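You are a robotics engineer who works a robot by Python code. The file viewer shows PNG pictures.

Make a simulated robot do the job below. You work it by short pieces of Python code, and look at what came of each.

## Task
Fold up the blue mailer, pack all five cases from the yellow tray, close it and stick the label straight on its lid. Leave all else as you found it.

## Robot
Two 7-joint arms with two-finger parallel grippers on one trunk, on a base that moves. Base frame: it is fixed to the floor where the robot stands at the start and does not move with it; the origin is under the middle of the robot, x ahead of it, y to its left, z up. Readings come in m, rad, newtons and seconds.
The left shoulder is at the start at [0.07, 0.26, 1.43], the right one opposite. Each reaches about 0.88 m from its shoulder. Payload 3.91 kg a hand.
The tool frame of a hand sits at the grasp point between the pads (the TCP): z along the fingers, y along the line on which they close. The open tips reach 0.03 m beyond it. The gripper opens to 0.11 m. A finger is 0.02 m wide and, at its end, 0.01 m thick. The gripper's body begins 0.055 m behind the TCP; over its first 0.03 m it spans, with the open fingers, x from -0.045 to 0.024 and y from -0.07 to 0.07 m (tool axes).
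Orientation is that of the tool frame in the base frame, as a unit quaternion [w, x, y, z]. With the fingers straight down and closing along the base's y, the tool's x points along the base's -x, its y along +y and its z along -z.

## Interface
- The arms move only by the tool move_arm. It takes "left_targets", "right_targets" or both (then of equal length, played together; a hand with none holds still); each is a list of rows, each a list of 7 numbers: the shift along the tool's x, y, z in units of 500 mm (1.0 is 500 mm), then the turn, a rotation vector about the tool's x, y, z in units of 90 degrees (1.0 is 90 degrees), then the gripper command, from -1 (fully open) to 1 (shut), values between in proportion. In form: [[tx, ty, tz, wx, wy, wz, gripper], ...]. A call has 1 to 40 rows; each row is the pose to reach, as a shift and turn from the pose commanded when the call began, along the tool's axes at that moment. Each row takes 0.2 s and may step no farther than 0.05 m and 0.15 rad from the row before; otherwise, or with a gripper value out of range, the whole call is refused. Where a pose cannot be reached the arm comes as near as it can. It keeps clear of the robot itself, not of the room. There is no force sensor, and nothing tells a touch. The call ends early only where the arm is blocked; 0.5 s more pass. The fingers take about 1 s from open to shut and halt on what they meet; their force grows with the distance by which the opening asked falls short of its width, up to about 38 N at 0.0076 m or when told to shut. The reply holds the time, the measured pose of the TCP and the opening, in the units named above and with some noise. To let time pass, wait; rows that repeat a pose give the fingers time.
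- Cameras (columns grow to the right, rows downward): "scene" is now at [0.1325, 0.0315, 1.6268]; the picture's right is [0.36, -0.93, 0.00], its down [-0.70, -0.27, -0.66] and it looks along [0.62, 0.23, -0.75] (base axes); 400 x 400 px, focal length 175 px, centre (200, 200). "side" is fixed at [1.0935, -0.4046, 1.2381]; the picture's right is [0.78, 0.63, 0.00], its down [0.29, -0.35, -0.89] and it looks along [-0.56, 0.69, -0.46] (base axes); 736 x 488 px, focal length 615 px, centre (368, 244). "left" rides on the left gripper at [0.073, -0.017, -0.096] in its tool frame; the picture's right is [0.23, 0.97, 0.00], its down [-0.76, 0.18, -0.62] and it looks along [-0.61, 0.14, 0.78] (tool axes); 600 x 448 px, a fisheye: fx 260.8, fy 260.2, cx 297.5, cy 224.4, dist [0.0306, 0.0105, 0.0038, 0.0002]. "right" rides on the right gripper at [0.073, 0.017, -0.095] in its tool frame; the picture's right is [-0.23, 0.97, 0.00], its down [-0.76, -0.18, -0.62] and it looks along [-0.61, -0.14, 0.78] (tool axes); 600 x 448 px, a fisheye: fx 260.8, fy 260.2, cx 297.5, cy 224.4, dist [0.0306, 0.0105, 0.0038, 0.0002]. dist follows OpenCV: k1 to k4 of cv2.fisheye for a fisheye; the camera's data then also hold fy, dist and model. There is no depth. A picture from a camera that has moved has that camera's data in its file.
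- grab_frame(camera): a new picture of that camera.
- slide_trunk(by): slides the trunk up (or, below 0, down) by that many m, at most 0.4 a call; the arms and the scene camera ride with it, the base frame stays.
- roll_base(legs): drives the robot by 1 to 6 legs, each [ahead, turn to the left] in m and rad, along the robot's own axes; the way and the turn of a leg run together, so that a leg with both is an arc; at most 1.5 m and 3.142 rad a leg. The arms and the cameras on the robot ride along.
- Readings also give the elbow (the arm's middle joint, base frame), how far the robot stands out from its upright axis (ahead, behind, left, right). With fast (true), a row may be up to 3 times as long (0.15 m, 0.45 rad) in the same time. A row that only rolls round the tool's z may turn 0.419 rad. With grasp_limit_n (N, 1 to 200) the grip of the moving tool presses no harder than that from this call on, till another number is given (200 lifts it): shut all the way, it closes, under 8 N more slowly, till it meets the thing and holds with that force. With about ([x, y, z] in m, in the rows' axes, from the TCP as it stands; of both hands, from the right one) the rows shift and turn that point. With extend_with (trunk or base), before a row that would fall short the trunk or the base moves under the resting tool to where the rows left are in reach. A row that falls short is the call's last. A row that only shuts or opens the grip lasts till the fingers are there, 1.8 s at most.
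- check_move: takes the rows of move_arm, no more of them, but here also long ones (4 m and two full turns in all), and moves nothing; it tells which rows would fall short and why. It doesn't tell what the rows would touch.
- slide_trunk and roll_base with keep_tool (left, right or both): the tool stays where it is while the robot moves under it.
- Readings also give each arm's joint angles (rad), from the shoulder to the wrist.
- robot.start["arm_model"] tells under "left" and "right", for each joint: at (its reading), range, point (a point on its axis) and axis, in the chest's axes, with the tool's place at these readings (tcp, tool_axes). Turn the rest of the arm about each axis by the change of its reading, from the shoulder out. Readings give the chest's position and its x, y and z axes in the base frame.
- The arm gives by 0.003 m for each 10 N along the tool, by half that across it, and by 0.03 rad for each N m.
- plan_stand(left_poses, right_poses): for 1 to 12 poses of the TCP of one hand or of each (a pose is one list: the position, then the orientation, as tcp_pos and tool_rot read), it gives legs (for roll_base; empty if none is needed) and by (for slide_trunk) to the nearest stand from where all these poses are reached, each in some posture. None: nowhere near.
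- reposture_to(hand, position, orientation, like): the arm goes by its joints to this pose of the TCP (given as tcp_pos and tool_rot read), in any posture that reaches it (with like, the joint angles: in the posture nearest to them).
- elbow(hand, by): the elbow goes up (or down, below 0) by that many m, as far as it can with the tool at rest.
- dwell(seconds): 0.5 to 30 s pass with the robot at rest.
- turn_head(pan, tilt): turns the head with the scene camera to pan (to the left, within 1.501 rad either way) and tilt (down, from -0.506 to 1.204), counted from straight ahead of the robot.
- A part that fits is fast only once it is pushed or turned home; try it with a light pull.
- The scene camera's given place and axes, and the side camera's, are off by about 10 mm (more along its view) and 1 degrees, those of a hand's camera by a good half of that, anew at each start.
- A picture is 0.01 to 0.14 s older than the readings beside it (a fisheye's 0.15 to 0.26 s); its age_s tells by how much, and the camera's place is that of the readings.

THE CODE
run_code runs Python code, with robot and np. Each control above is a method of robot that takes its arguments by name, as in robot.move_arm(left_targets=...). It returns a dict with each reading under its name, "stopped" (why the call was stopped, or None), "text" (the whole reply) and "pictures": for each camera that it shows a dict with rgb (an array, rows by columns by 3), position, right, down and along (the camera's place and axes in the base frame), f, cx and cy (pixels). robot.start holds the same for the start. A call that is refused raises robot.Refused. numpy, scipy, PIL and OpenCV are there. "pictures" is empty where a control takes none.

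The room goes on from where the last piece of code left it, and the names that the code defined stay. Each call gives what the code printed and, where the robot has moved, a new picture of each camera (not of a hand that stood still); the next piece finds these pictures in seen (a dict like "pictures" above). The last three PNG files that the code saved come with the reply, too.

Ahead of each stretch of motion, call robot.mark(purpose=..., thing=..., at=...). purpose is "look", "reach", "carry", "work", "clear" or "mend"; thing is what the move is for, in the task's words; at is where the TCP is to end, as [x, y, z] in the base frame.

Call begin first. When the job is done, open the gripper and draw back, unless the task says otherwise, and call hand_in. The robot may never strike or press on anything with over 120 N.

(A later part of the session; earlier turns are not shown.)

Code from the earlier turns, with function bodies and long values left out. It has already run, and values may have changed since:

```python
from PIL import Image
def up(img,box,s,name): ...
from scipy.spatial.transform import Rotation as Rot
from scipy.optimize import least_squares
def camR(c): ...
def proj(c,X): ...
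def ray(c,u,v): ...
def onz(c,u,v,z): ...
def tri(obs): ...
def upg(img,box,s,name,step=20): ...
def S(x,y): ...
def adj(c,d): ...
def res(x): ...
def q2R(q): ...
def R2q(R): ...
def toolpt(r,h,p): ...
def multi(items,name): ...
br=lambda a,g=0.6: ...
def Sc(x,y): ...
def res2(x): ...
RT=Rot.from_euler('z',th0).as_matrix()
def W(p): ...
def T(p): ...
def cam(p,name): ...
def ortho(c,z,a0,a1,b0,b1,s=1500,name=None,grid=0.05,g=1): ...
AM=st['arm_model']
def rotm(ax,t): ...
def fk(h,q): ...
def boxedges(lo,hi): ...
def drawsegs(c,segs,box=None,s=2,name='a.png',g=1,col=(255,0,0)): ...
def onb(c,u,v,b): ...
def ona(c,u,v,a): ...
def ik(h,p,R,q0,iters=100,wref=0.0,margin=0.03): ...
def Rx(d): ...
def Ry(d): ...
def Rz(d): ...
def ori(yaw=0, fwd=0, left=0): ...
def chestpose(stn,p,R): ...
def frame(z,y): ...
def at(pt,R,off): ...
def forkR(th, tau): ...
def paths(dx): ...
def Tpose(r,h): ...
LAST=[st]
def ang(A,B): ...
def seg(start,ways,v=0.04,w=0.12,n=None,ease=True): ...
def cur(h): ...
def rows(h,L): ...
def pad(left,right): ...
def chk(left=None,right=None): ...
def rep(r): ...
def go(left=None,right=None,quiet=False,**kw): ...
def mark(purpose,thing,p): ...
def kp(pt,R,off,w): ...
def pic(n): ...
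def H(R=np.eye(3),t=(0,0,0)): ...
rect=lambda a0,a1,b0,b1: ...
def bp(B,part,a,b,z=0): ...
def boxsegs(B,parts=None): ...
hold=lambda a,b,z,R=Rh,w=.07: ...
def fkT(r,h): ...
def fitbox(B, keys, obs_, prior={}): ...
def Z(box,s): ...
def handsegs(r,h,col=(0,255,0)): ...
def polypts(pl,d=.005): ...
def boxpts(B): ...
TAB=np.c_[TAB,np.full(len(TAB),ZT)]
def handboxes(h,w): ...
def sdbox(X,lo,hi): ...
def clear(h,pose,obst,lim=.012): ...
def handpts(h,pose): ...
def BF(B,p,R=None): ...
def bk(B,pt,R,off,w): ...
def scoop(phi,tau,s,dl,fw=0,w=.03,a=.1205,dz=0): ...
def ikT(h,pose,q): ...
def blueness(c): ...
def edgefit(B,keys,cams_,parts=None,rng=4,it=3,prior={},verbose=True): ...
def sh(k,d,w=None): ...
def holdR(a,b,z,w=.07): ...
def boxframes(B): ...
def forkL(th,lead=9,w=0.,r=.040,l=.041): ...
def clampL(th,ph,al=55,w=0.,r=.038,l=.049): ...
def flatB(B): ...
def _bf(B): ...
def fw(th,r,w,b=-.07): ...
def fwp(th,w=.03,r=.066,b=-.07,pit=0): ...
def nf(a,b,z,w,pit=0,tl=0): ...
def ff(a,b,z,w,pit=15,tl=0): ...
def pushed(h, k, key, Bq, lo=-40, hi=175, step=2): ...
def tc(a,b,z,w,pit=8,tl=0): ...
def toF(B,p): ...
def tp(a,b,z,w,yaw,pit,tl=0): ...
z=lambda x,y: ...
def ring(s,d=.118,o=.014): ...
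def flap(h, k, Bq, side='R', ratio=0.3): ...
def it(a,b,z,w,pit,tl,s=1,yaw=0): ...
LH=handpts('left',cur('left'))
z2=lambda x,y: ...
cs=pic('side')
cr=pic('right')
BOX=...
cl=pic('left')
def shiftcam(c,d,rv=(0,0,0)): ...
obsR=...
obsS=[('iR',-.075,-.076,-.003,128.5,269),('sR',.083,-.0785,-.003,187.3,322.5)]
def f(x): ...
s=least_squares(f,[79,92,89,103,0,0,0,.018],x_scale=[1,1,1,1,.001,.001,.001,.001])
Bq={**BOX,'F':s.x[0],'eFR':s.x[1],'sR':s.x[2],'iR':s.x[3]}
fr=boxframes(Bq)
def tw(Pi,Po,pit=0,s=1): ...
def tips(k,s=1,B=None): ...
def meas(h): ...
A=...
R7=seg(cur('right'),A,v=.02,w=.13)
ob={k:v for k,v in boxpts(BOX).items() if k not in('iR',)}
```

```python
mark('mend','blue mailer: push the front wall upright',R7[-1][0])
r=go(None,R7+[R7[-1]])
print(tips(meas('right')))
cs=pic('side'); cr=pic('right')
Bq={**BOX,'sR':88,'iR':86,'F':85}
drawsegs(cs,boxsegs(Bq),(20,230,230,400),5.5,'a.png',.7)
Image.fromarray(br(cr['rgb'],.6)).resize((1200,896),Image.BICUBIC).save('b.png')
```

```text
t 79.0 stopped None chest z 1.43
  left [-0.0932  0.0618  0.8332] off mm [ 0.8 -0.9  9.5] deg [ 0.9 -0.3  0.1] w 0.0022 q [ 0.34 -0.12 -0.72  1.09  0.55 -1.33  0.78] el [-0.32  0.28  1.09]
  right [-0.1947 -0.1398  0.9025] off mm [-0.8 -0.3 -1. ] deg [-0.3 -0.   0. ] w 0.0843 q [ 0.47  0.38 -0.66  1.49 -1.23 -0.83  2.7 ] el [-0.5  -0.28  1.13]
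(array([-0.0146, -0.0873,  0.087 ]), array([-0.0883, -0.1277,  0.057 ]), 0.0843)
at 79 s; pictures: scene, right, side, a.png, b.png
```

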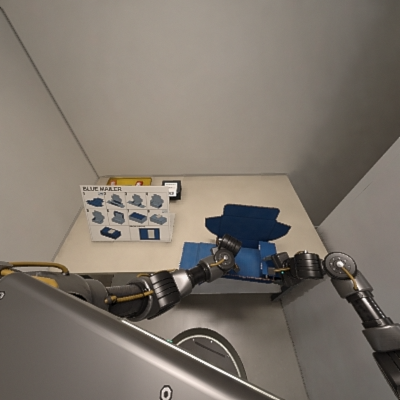

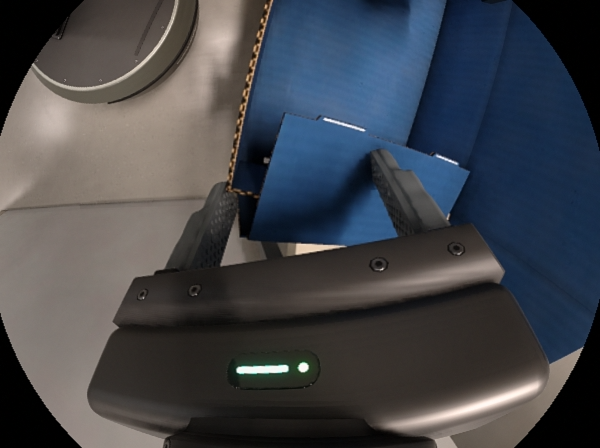

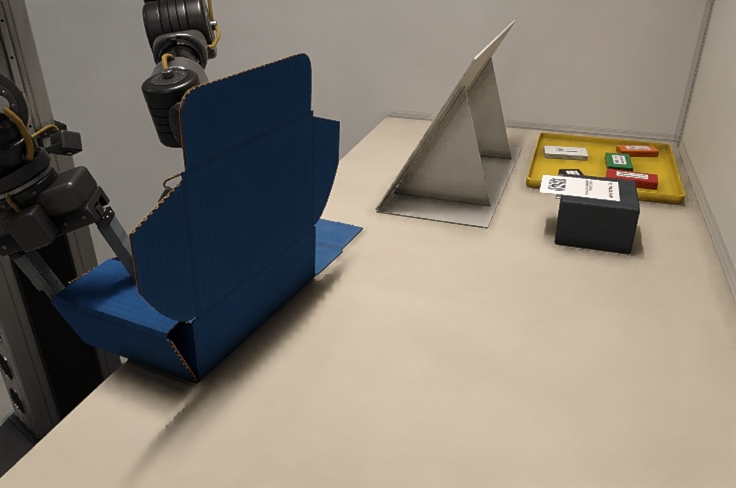

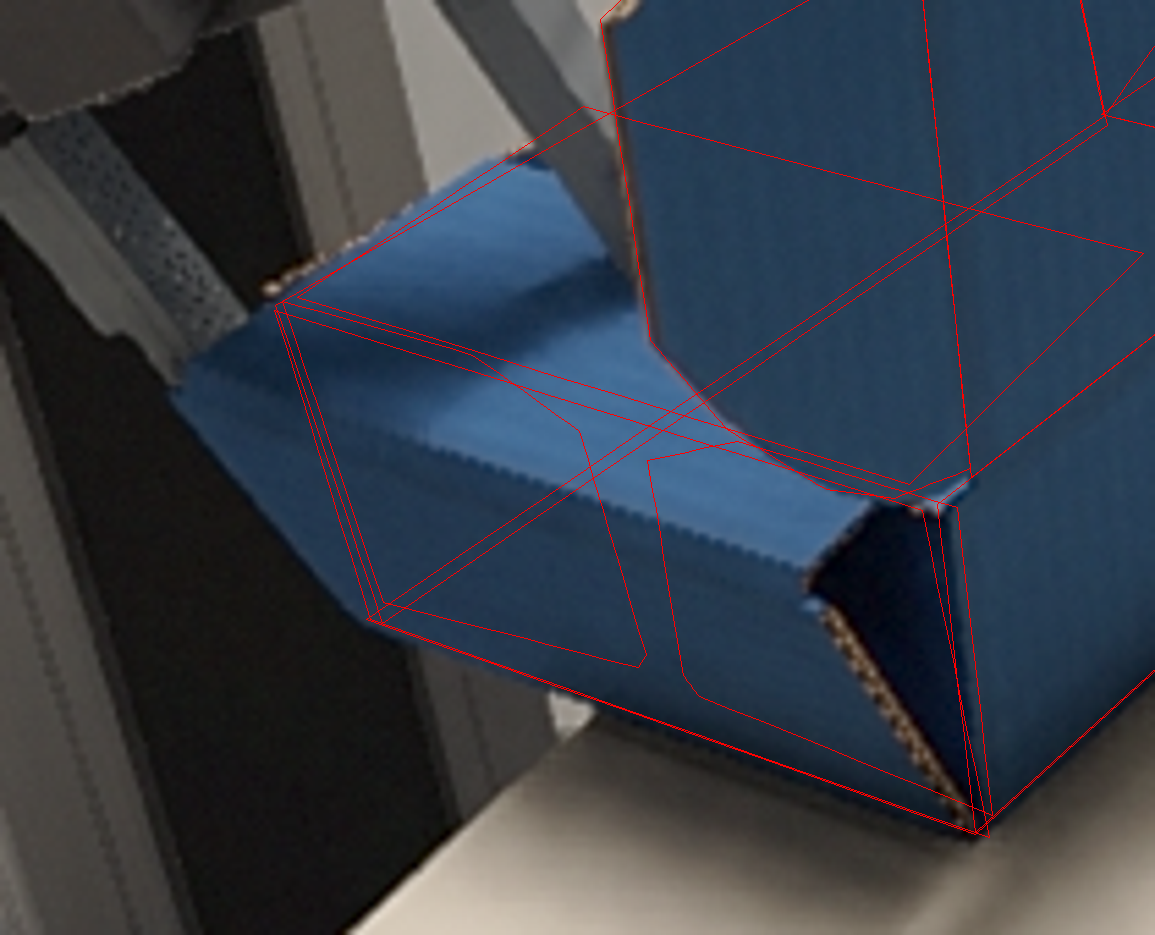

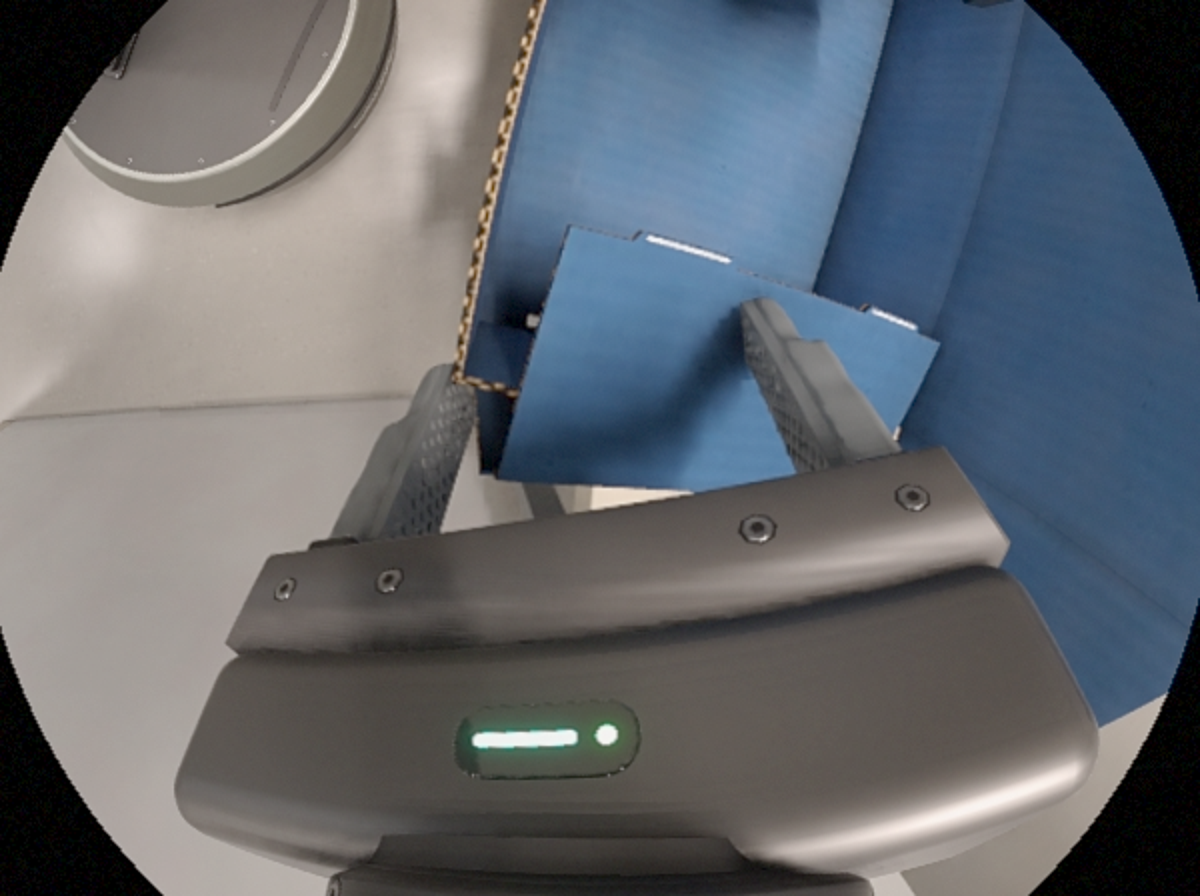

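```python
drawsegs(cs,handsegs(LAST[0],'right'),(0,130,150,310),7,'a.png',.6)
upg(br(cs['rgb'],.55),(0,130,150,310),7,'c.png',10)
# rays of the palm's front edge in the tool frame, from the right camera
p,R=Tpose(LAST[0],'right')
for uv in((135,277),(250,258.5),(360,241),(471,224),(114,324),(300,311),(503,279)):
    o,d=np.array(cr['position']),ray(cr,*uv) if False else None,
    try: d=ray(cr,*uv)
    except TypeError: d=ray(cr,uv)
    if isinstance(d,tuple): d=d[1]
    o=R.T@(T(o)-p);d=R.T@(RT.T@np.array(d).ravel())
    print(uv,[np.round(o+d*(zz-o[2])/d[2],4) for zz in(-.055,-.07)])
print(AM['right']['range'])
```

```text
(135, 277) [array([ 0.0203, -0.0526, -0.055 ]), array([ 0.0348, -0.0316, -0.07  ])]
(250, 258.5) [array([ 0.0214, -0.0066, -0.055 ]), array([ 0.0356,  0.001 , -0.07  ])]
(360, 241) [array([ 0.021 ,  0.0246, -0.055 ]), array([ 0.0353,  0.0231, -0.07  ])]
(471, 224) [array([ 0.0191,  0.0584, -0.055 ]), array([ 0.034,  0.047, -0.07 ])]
(114, 324) [array([-0.0112, -0.0963, -0.055 ]), array([ 0.0125, -0.0625, -0.07  ])]
(300, 311) [array([-0.0084,  0.0012, -0.055 ]), array([ 0.0145,  0.0065, -0.07  ])]
(503, 279) [array([-0.0149,  0.0821, -0.055 ]), array([ 0.0099,  0.0638, -0.07  ])]
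[[-1.1519  2.9671]
 [-0.4014  2.5656]
 [-2.5656  2.5656]
 [ 0.0349  2.5133]
 [-1.4661  1.4661]
 [-2.0071  2.0071]
 [-3.002   3.002 ]]
at 79 s; pictures: a.png, c.png
```

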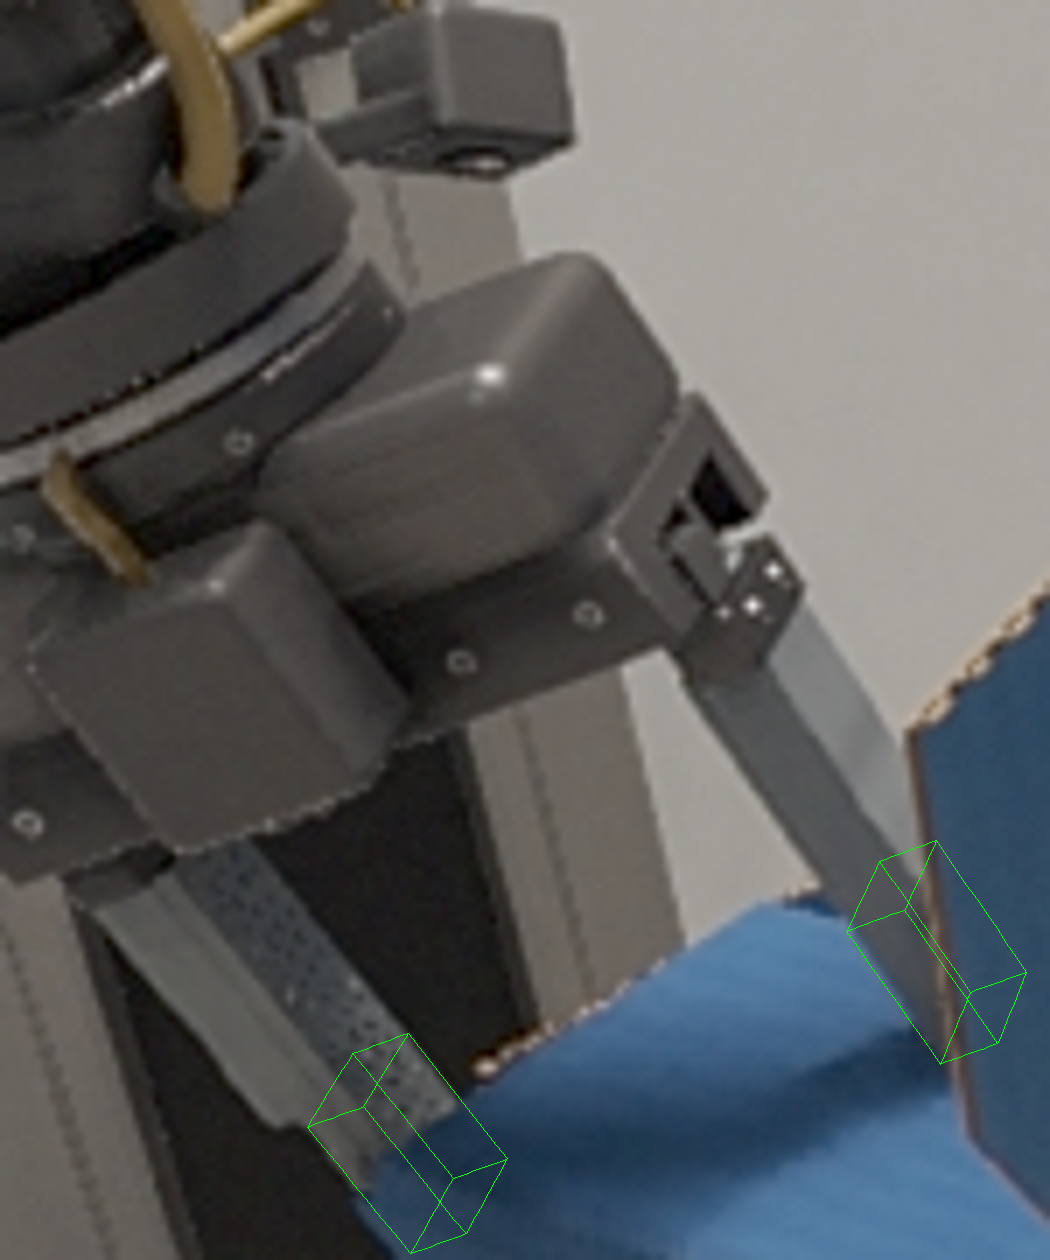

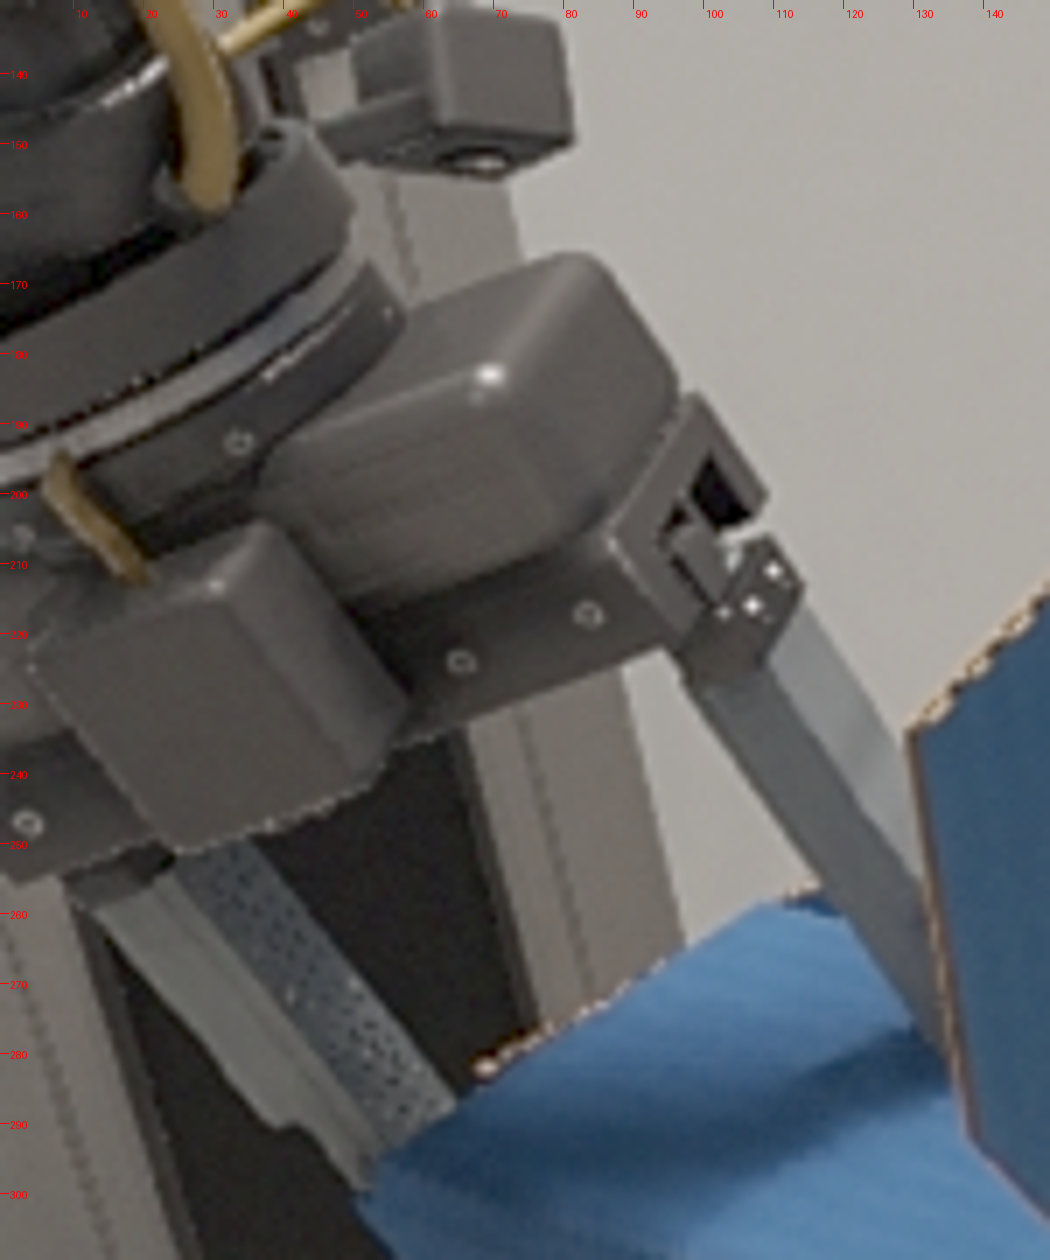

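```python
z5=lambda x,y:(20+x/5.5-.5,230+y/5.5-.5)
BOX=fitbox({**BOX,'sR':68,'iR':105,'F':84},['sR','iR','F'],[(cs,'sR',.083,-.0785,*z5(822,603)),(cs,'sR',-.083,-.0785,*z5(180,395)),(cs,'iR',-.075,-.076,*z5(490,160)),(cs,'F',-.0775,-.1235,*z5(277,293))])
def pm(th,ta,bi,ui,w,de=0.,s=1,B=None):
    t=np.radians(th);P=np.array([-.0825-de,bi,.0755])+ui*np.array([np.cos(t),0,np.sin(t)])
    return bk(B or BOX,P,ori(-s*ta,th),[0,s*w/2,-.055],w)
def pi_(a,b,z,w,yaw,pit,tl=0): return bk(BOX,[a,b,z],ori(yaw,pit,tl),[0,w/2,.03],w)
WT=[pi_(-.026,-.092,.087,.102,-52,18,9),pi_(-.034,-.097,.088,.106,-38,28,6),pi_(-.034,-.099,.090,.098,-30,48,2),pi_(-.026,-.099,.092,.085,-30,70),pm(82,30,-.097,.028,.08,.012),pm(83,30,-.095,.027,.075,.002)]
R8=seg(cur('right'),WT,v=.02,w=.13)
obs_={k:v for k,v in boxpts({**BOX,'F':79,'sR':64,'iR':108}).items() if k not in('iR',)}
q=np.array(LAST[0]['right_joint angles'])
for k in R8:
    q,e=ikT('right',k,q);print(*tips(k),clear('right',k,{**obs_,'L':LH,'tab':TAB},.009),np.round(q,2),round(e,4))
chk(None,R8)
```

```text
{'sR': 69.0358, 'iR': 101.5702, 'F': 84.6384} res [ 1.4  0.5 -1.1 -0.7 -0.2  0.1 -0.5  2.2]
[-0.0174 -0.0879  0.0883] [-0.0956 -0.1363  0.0557] 0.0926 [] [ 0.46  0.4  -0.68  1.53 -1.21 -0.86  2.67] 0.0
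[-0.0226 -0.0893  0.0887] [-0.1023 -0.1512  0.0524] 0.1023 [] [ 0.43  0.43 -0.73  1.6  -1.13 -0.92  2.56] 0.0
[-0.0264 -0.0915  0.0891] [-0.0998 -0.1631  0.0506] 0.1045 [] [ 0.41  0.48 -0.78  1.65 -0.99 -0.93  2.41] 0.0
[-0.0299 -0.0931  0.0895] [-0.0951 -0.1732  0.0493] 0.1058 [] [ 0.4   0.53 -0.85  1.69 -0.8  -0.93  2.23] 0.0
[-0.0319 -0.0931  0.0901] [-0.0887 -0.1786  0.0486] 0.1057 [] [ 0.38  0.58 -0.95  1.73 -0.54 -0.93  2.02] 0.0
[-0.0327 -0.0934  0.0907] [-0.0812 -0.1813  0.0489] 0.1038 [] [ 0.36  0.61 -1.07  1.75 -0.22 -0.91  1.79] 0.0
[-0.0327 -0.0941  0.0914] [-0.0734 -0.1825  0.0498] 0.1009 [] [ 0.34  0.62 -1.17  1.75  0.1  -0.86  1.56] 0.0
[-0.0322 -0.0948  0.0921] [-0.0657 -0.1824  0.0507] 0.0975 [] [ 0.31  0.6  -1.24  1.71  0.36 -0.76  1.36] 0.0
[-0.031  -0.0951  0.093 ] [-0.0581 -0.18    0.0512] 0.0935 [] [ 0.27  0.57 -1.27  1.66  0.54 -0.63  1.24] 0.0
[-0.0288 -0.0949  0.0938] [-0.05   -0.1763  0.0516] 0.0891 [] [ 0.24  0.53 -1.29  1.57  0.67 -0.48  1.18] 0.0
[-0.0253 -0.0947  0.0943] [-0.041  -0.1727  0.052 ] 0.0852 [] [ 0.22  0.48 -1.3   1.47  0.77 -0.32  1.17] 0.0
[-0.0181 -0.094   0.0941] [-0.0283 -0.1701  0.0515] 0.0829 [] [ 0.22  0.42 -1.3   1.32  0.84 -0.15  1.2 ] 0.0
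[-0.0038 -0.0923  0.0939] [-0.0094 -0.1651  0.0523] 0.0791 ['F:body -3', 'eFR:body -4', 'sR:F- 8'] [ 0.23  0.34 -1.29  1.16  0.89  0.    1.25] 0.0
[ 0.0035 -0.0907  0.0944] [-0.0014 -0.16    0.0547] 0.075 ['F:body -10', 'F:body2 6', 'eFR:body -9', 'eFR:body2 6', 'sR:body 2', 'sR:f- 5', 'sR:F- 2'] [ 0.24  0.32 -1.28  1.13  0.89  0.01  1.25] 0.0
check: every row is in reach
at 79 s; pictures: scene, side
```

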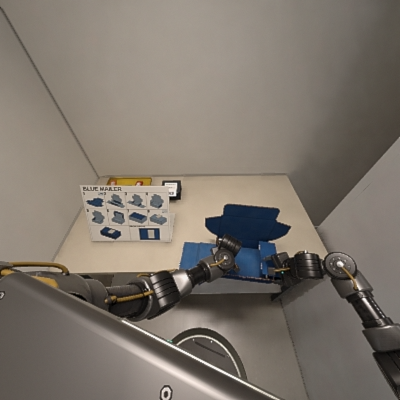

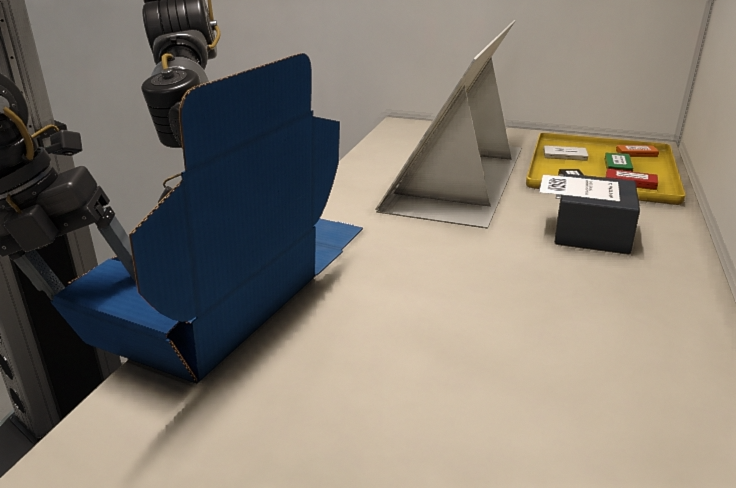

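```python
mark('mend','blue mailer: straddle the right side wall, palm on the front wall',R8[-1][0])
r=go(None,R8[:-1])
print(tips(meas('right')))
cs=pic('side'); cr=pic('right')
Bq={**BOX}
drawsegs(cs,boxsegs(Bq)+handsegs(r,'right'),(0,210,230,400),5,'a.png',.6)
Image.fromarray(br(cr['rgb'],.6)).resize((1200,896),Image.BICUBIC).save('b.png')
sc=pic('scene'); upg(br(sc['rgb'],.7),(215,215,315,315),9,'c.png')
```

```text
t 82.0 stopped None chest z 1.4301
  left [-0.0932  0.0617  0.8332] off mm [ 0.8 -1.   9.5] deg [ 0.8 -0.3  0.1] w 0.0022 q [ 0.34 -0.12 -0.72  1.08  0.55 -1.33  0.78] el [-0.32  0.28  1.09]
  right [-0.1722 -0.1593  0.8799] off mm [ 0.1 -1.1  0.8] deg [ 0.  -0.4  0.3] w 0.079 q [ 0.23  0.35 -1.28  1.16  0.89  0.01  1.25] el [-0.57 -0.22  1.08]
(array([-0.0039, -0.0933,  0.095 ]), array([-0.0089, -0.166 ,  0.0533]), 0.079)
at 82 s; pictures: scene, right, side, a.png, b.png, c.png
```

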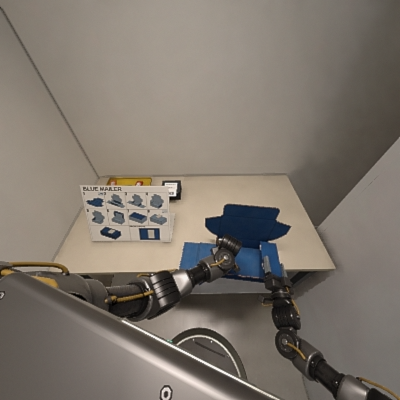

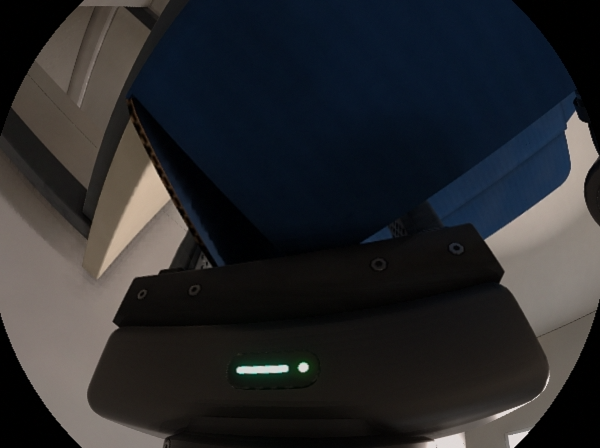

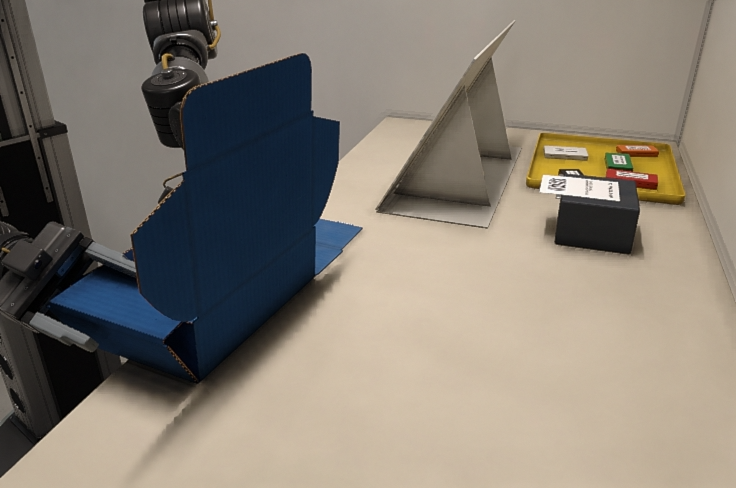

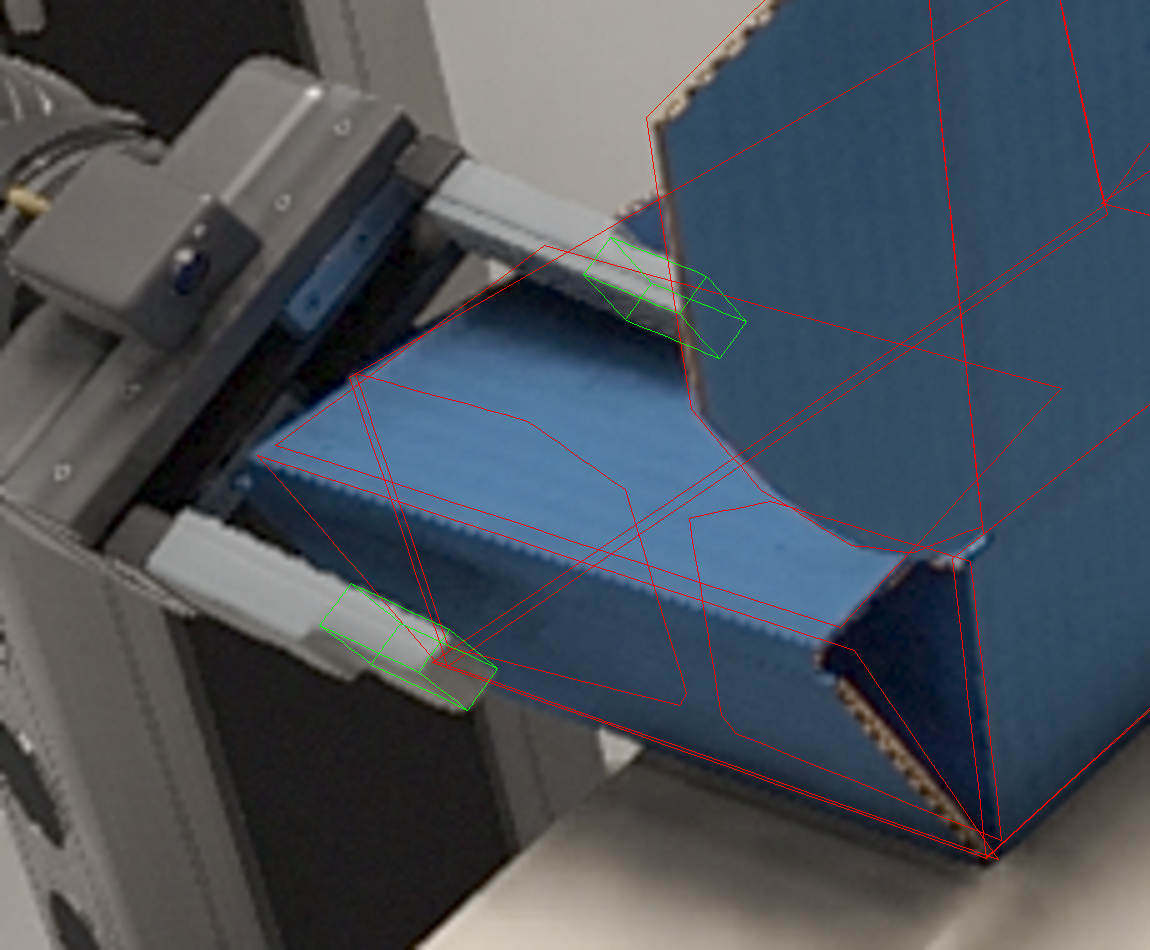

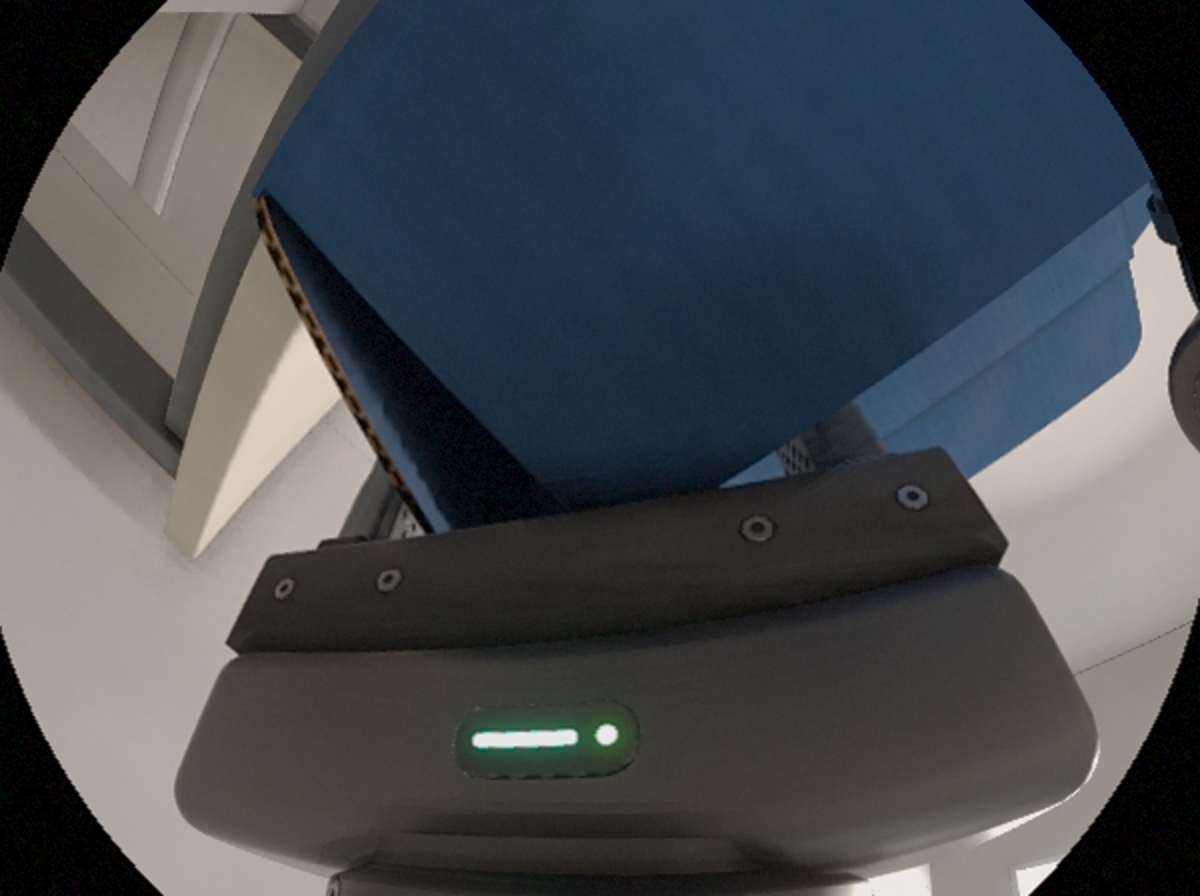

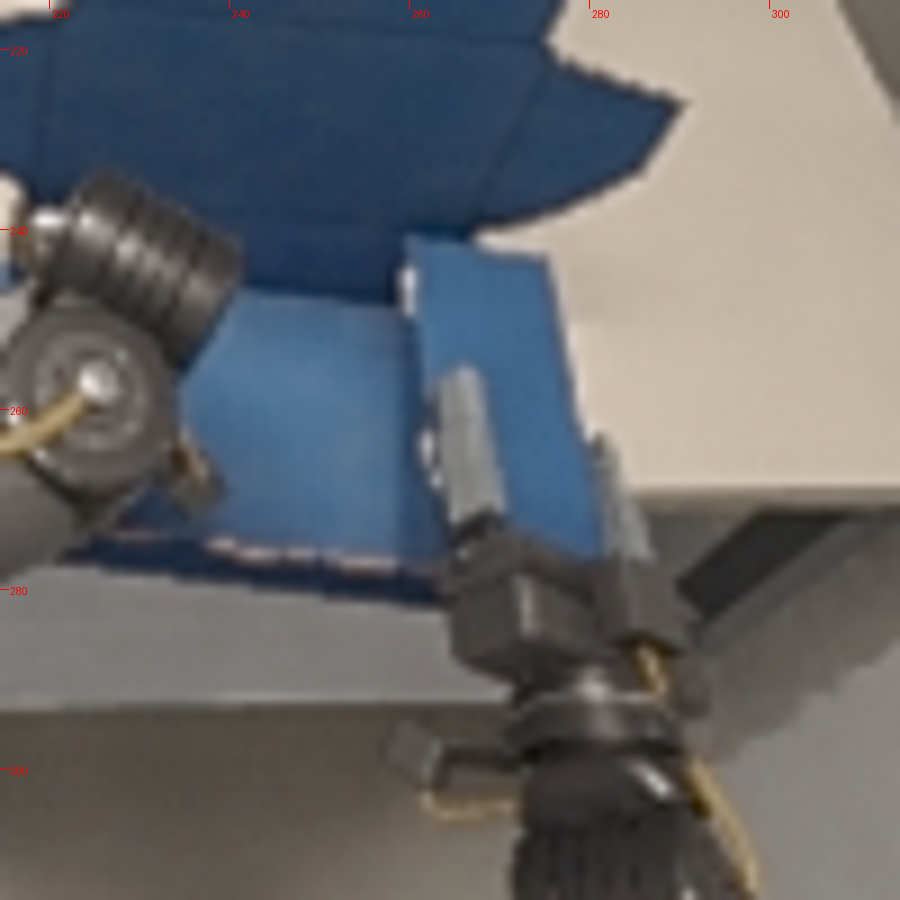

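```python
BOX=edgefit({**BOX,'sR':64,'iR':105},['a','b','yaw','B','lid'],[cs],parts=['B','lid','tuck','wL','wR','sL','iL','floor'])
def wd(ta,bi,bo): t=np.radians(ta);return (bi-bo+.01*np.sin(t))/np.cos(t)
WU=[pm(83,30,-.095,.027,.070,.002),pm(83,30,-.093,.026,wd(30,-.093,-.130),.002),pm(80,30,-.093,.018,wd(30,-.093,-.130),.002)]
R9=seg(cur('right'),WU[:2],n=4,ease=False)+[WU[1]]+seg(WU[1],WU[2:],n=2,ease=False)
for k in R9: print(*tips(k))
mark('work','blue mailer: roll the right side wall over the ears',R9[-1][0])
r=go(None,R9)
print(tips(meas('right')))
cs=pic('side'); cr=pic('right')
Bq={**BOX,'sR':86,'iR':112,'F':88}
drawsegs(cs,boxsegs(Bq)+handsegs(r,'right'),(0,210,230,400),5,'a.png',.6)
Image.fromarray(br(cr['rgb'],.6)).save('b.png')
```

```text
{'a': -0.1184, 'b': -0.034, 'yaw': -7.3001, 'B': 86.3469, 'lid': -0.1975} n 162 med 0.16
[ 0.003  -0.0907  0.0944] [-0.0017 -0.1569  0.0565] 0.0714
[ 0.0039 -0.0904  0.0943] [-0.0003 -0.15    0.0601] 0.0638
[ 0.0039 -0.0897  0.094 ] [ 0.0002 -0.1427  0.0636] 0.0561
[ 0.0033 -0.0887  0.0934] [ 0.0001 -0.135   0.0669] 0.0485
[ 0.0033 -0.0887  0.0934] [ 0.0001 -0.135   0.0669] 0.0485
[ 0.0031 -0.0887  0.0872] [-0.0009 -0.135   0.0607] 0.0485
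[ 0.0028 -0.0887  0.0809] [-0.0019 -0.135   0.0546] 0.0485
t 84.1 stopped None chest z 1.4302
  left [-0.0932  0.0616  0.8332] off mm [ 0.8 -1.1  9.5] deg [ 0.9 -0.3  0.3] w 0.0022 q [ 0.34 -0.12 -0.72  1.08  0.55 -1.33  0.78] el [-0.32  0.28  1.09]
  right [-0.1608 -0.1441  0.8744] off mm [ 1.2 -0.7 -0.5] deg [-0.2 -0.3 -0. ] w 0.0486 q [ 0.25  0.32 -1.3   1.15  0.87 -0.05  1.24] el [-0.56 -0.21  1.07]
(array([ 0.004 , -0.0892,  0.0806]), array([-0.0005, -0.1357,  0.0542]), 0.0486)
at 84 s; pictures: scene, right, side, a.png, b.png
```

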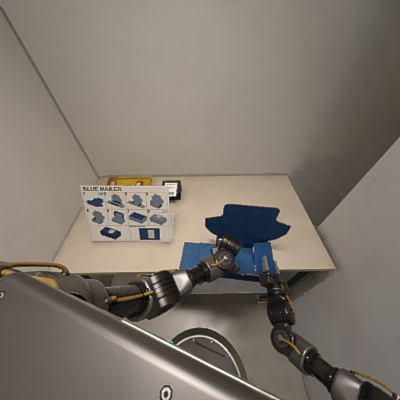

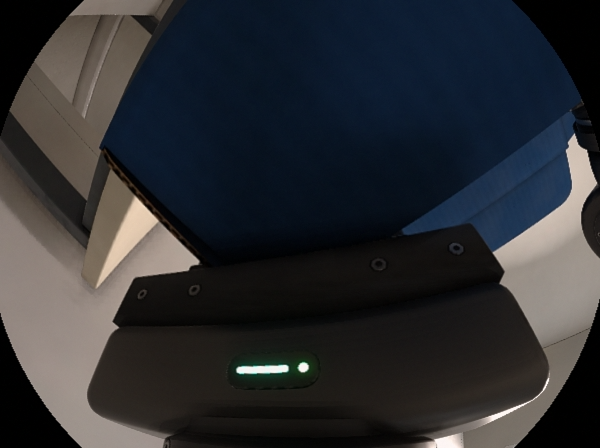

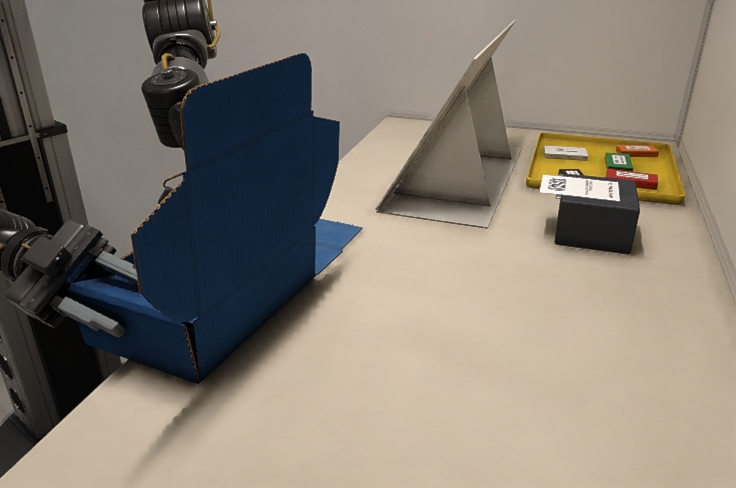

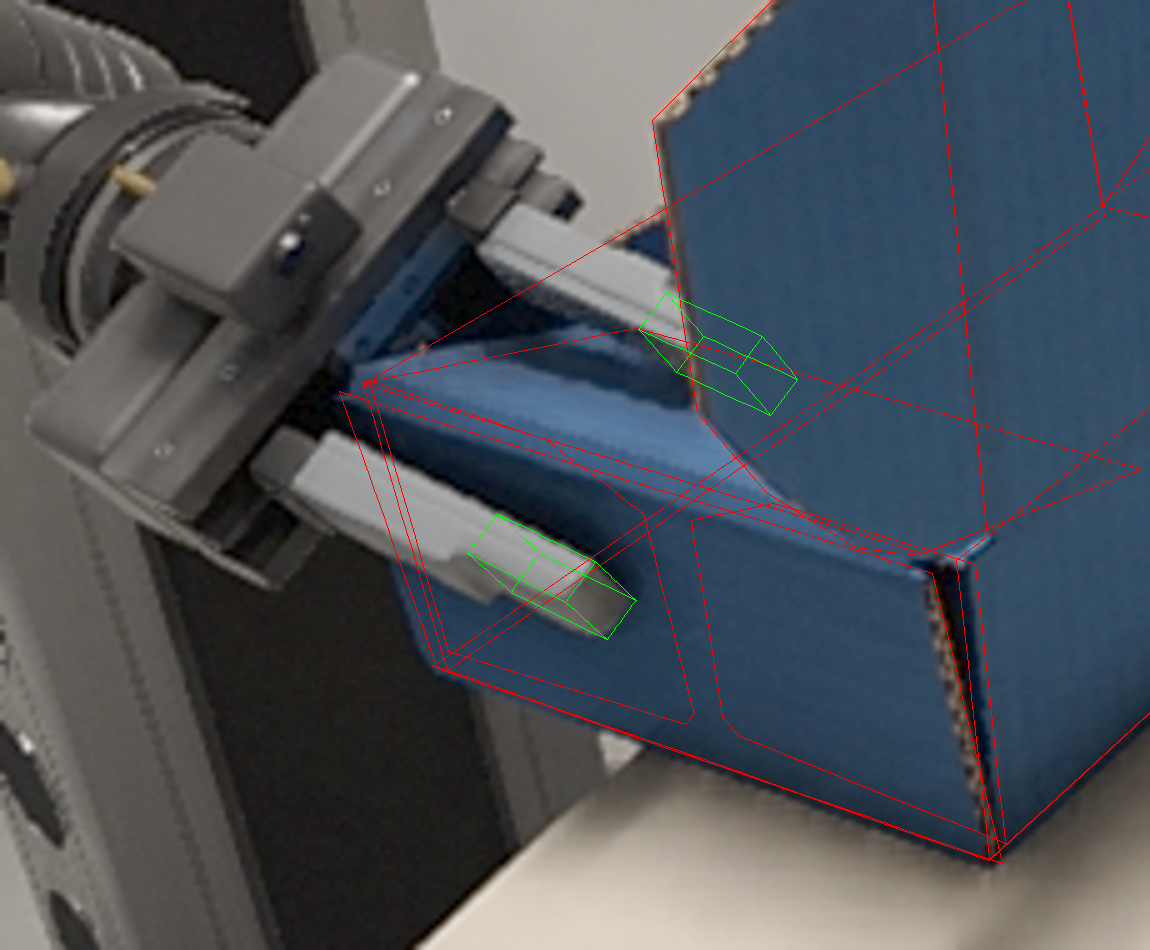

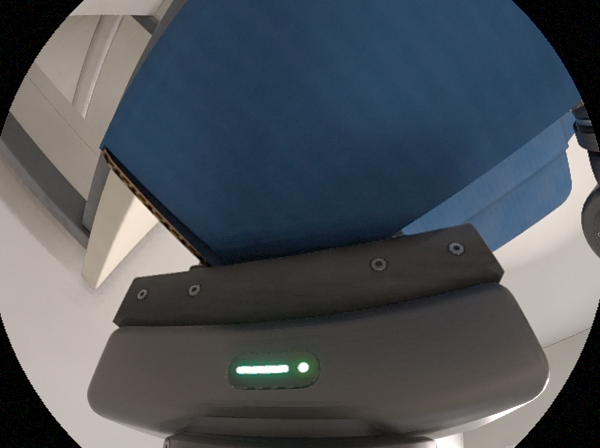

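```python
WV=[pm(72,27,-.096,.0175,wd(27,-.096,-.129),.003),pm(63,18,-.104,.0175,wd(18,-.104,-.128),.003)]
R10=seg(cur('right'),WV,v=.01,w=.08)
for k in R10: print(*tips(k))
r=go(None,R10)
print(tips(meas('right')))
cs=pic('side'); cr=pic('right')
Bq={**BOX,'sR':88,'iR':150,'F':89}
drawsegs(cs,boxsegs(Bq)+handsegs(r,'right'),(0,210,230,400),5,'a.png',.6)
sc=pic('scene'); upg(br(sc['rgb'],.7),(215,215,315,315),9,'c.png')
```

```text
[ 0.0024 -0.0893  0.0772] [-0.003  -0.1346  0.0523] 0.047
[ 0.0017 -0.0907  0.0707] [-0.0047 -0.1339  0.0488] 0.0438
[ 0.0012 -0.0927  0.0649] [-0.0056 -0.1331  0.0466] 0.0398
[ 0.0004 -0.0951  0.0597] [-0.0059 -0.1323  0.0452] 0.0354
[-0.0006 -0.0978  0.0555] [-0.0059 -0.1315  0.0447] 0.0307
[-0.0011 -0.0992  0.0539] [-0.0058 -0.1311  0.0447] 0.0285
t 85.7 stopped None chest z 1.4303
  left [-0.0932  0.0616  0.8332] off mm [ 0.8 -1.1  9.5] deg [ 0.8 -0.3  0.2] w 0.0022 q [ 0.34 -0.12 -0.72  1.08  0.55 -1.33  0.78] el [-0.32  0.28  1.09]
  right [-0.1638 -0.1455  0.8644] off mm [-0.2  1.2 -1. ] deg [ 0.1 -0.1  0.3] w 0.0281 q [ 0.32  0.43 -1.33  1.38  0.64 -0.43  1.05] el [-0.56 -0.26  1.09]
(array([-0.0015, -0.098 ,  0.0529]), array([-0.006 , -0.1295,  0.0437]), 0.0281)
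at 86 s; pictures: scene, right, side, a.png, c.png
```

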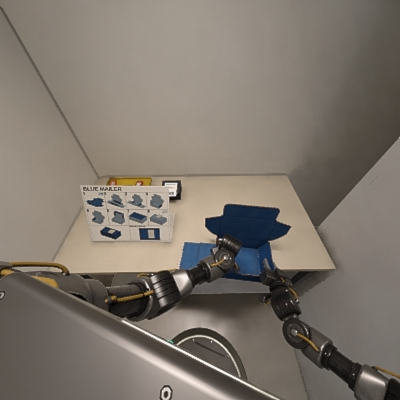

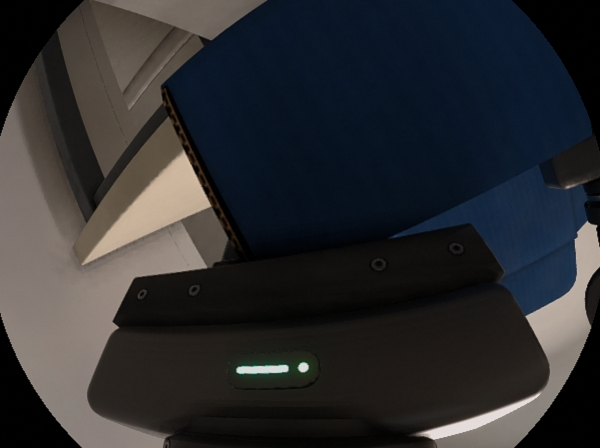

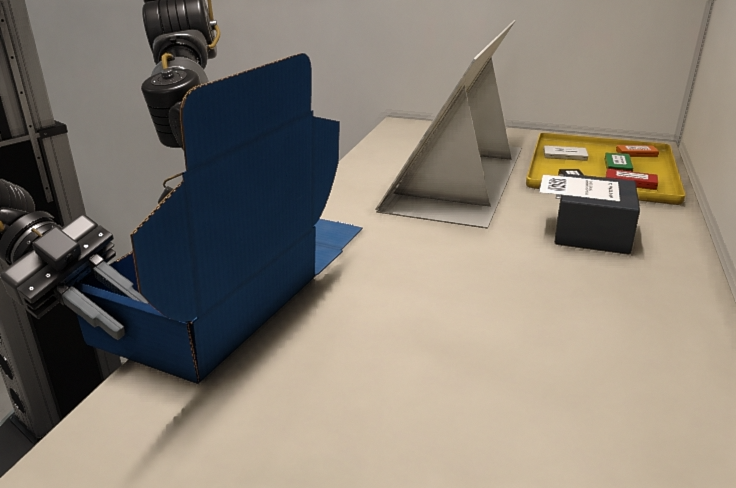

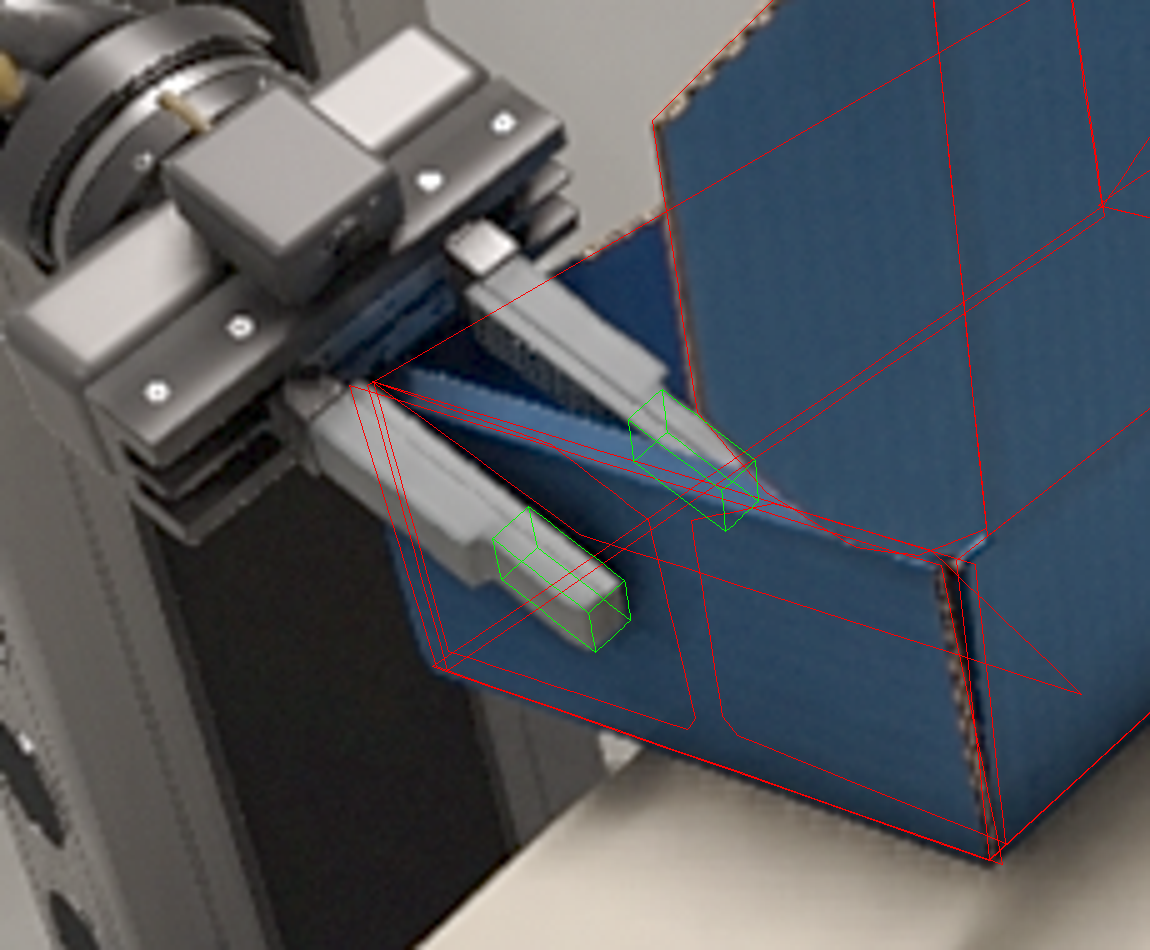

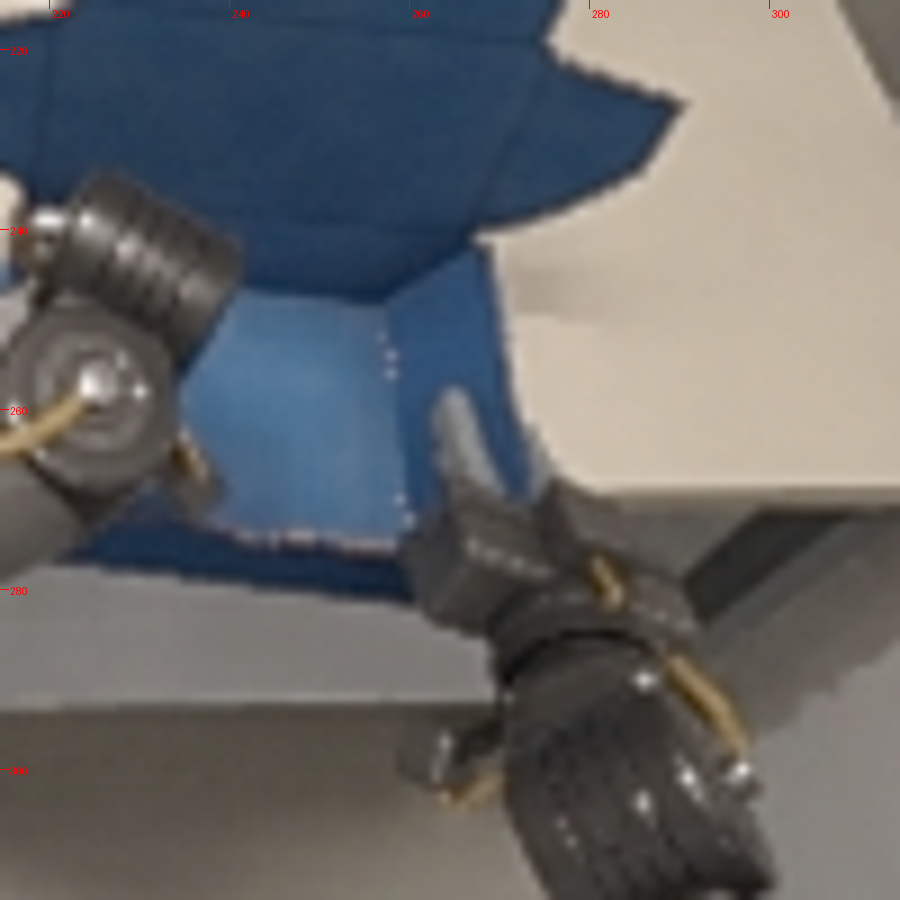

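```python
WX=[pm(58,8,-.113,.0175,.015,.003),pm(55,0,-.1228,.0175,0,.003)]
R11=seg(cur('right'),WX,v=.008,w=.08)+[WX[-1]]
for k in R11: print(*tips(k))
mark('work','blue mailer: press the right inner wall home',R11[-1][0])
r=go(None,R11,grasp_limit_n=200)
print(r['text'][:1500])
print(tips(meas('right')))
cs=pic('side'); cr=pic('right')
Bq={**BOX,'sR':90,'iR':180,'F':89}
drawsegs(cs,boxsegs(Bq)+handsegs(r,'right'),(0,210,230,400),5,'a.png',.6)
sc=pic('scene'); upg(br(sc['rgb'],.7),(215,215,315,315),9,'c.png')
```

```text
[-0.0016 -0.1006  0.0522] [-0.0057 -0.1308  0.0446] 0.0264
[-0.0026 -0.1035  0.0493] [-0.0055 -0.1298  0.0442] 0.0219
[-0.0035 -0.107   0.0466] [-0.0053 -0.1283  0.0437] 0.0166
[-0.0045 -0.111   0.0441] [-0.0053 -0.1265  0.0429] 0.0106
[-0.0054 -0.1156  0.0419] [-0.0056 -0.124   0.0417] 0.0035
[-0.0058 -0.1178  0.0411] [-0.0058 -0.1228  0.0411] -0.0
[-0.0058 -0.1178  0.0411] [-0.0058 -0.1228  0.0411] 0
t 87.3 stopped None chest z 1.4298
  left [-0.0927  0.0616  0.8338] off mm [ 1.3 -1.1 10.1] deg [ 0.9 -0.5  0.2] w 0.0022 q [ 0.34 -0.12 -0.72  1.08  0.55 -1.33  0.78] el [-0.32  0.28  1.09]
  right [-0.1631 -0.1502  0.8636] off mm [1.  1.7 2.1] deg [-0.1 -1.6  0.1] w 0.0081 q [ 0.41  0.47 -1.42  1.44  0.55 -0.59  0.86] el [-0.54 -0.28  1.11]
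t: 87.3
left_tcp_pos: [0.5077, 0.0759, 0.8338]
left_tool_rot: [0.128, -0.295, 0.946, 0.047]
left_gripper_width: 0.0022
left_joint angles: [0.342, -0.117, -0.717, 1.082, 0.552, -1.33, 0.78]
left_elbow: [0.2169, 0.1963, 1.0862]
right_tcp_pos: [0.5183, -0.1471, 0.8636]
right_tool_rot: [0.47, -0.106, 0.874, 0.058]
right_gripper_width: 0.0081
right_joint angles: [0.408, 0.471, -1.419, 1.436, 0.55, -0.592, 0.855]
right_elbow: [0.2111, -0.4037, 1.1106]
right joints allow a turn about the tool's z of: [3.142, -4.712]
trunk travel left (down, up): [-0.94, 0.0]
robot x, y, heading: [-0.0012, -0.0002, -0.003]
stands out: [0.551, 0.284, 0.324, 0.479]
chest position: [-0.0041, 0.0019, 1.4298]
chest axes: [[1.0, 0.0002, 0.0028], [-0.0002, 1.0, -0.0006], [-0.0028, 0.0006, 1.0]]
head pan, tilt: [0.365, 0.852]
(array([-0.0046, -0.1119,  0.0439]), array([-0.0046, -0.125 ,  0.0439]), 0.0081)
at 87 s; pictures: scene, right, side, a.png, c.png
```

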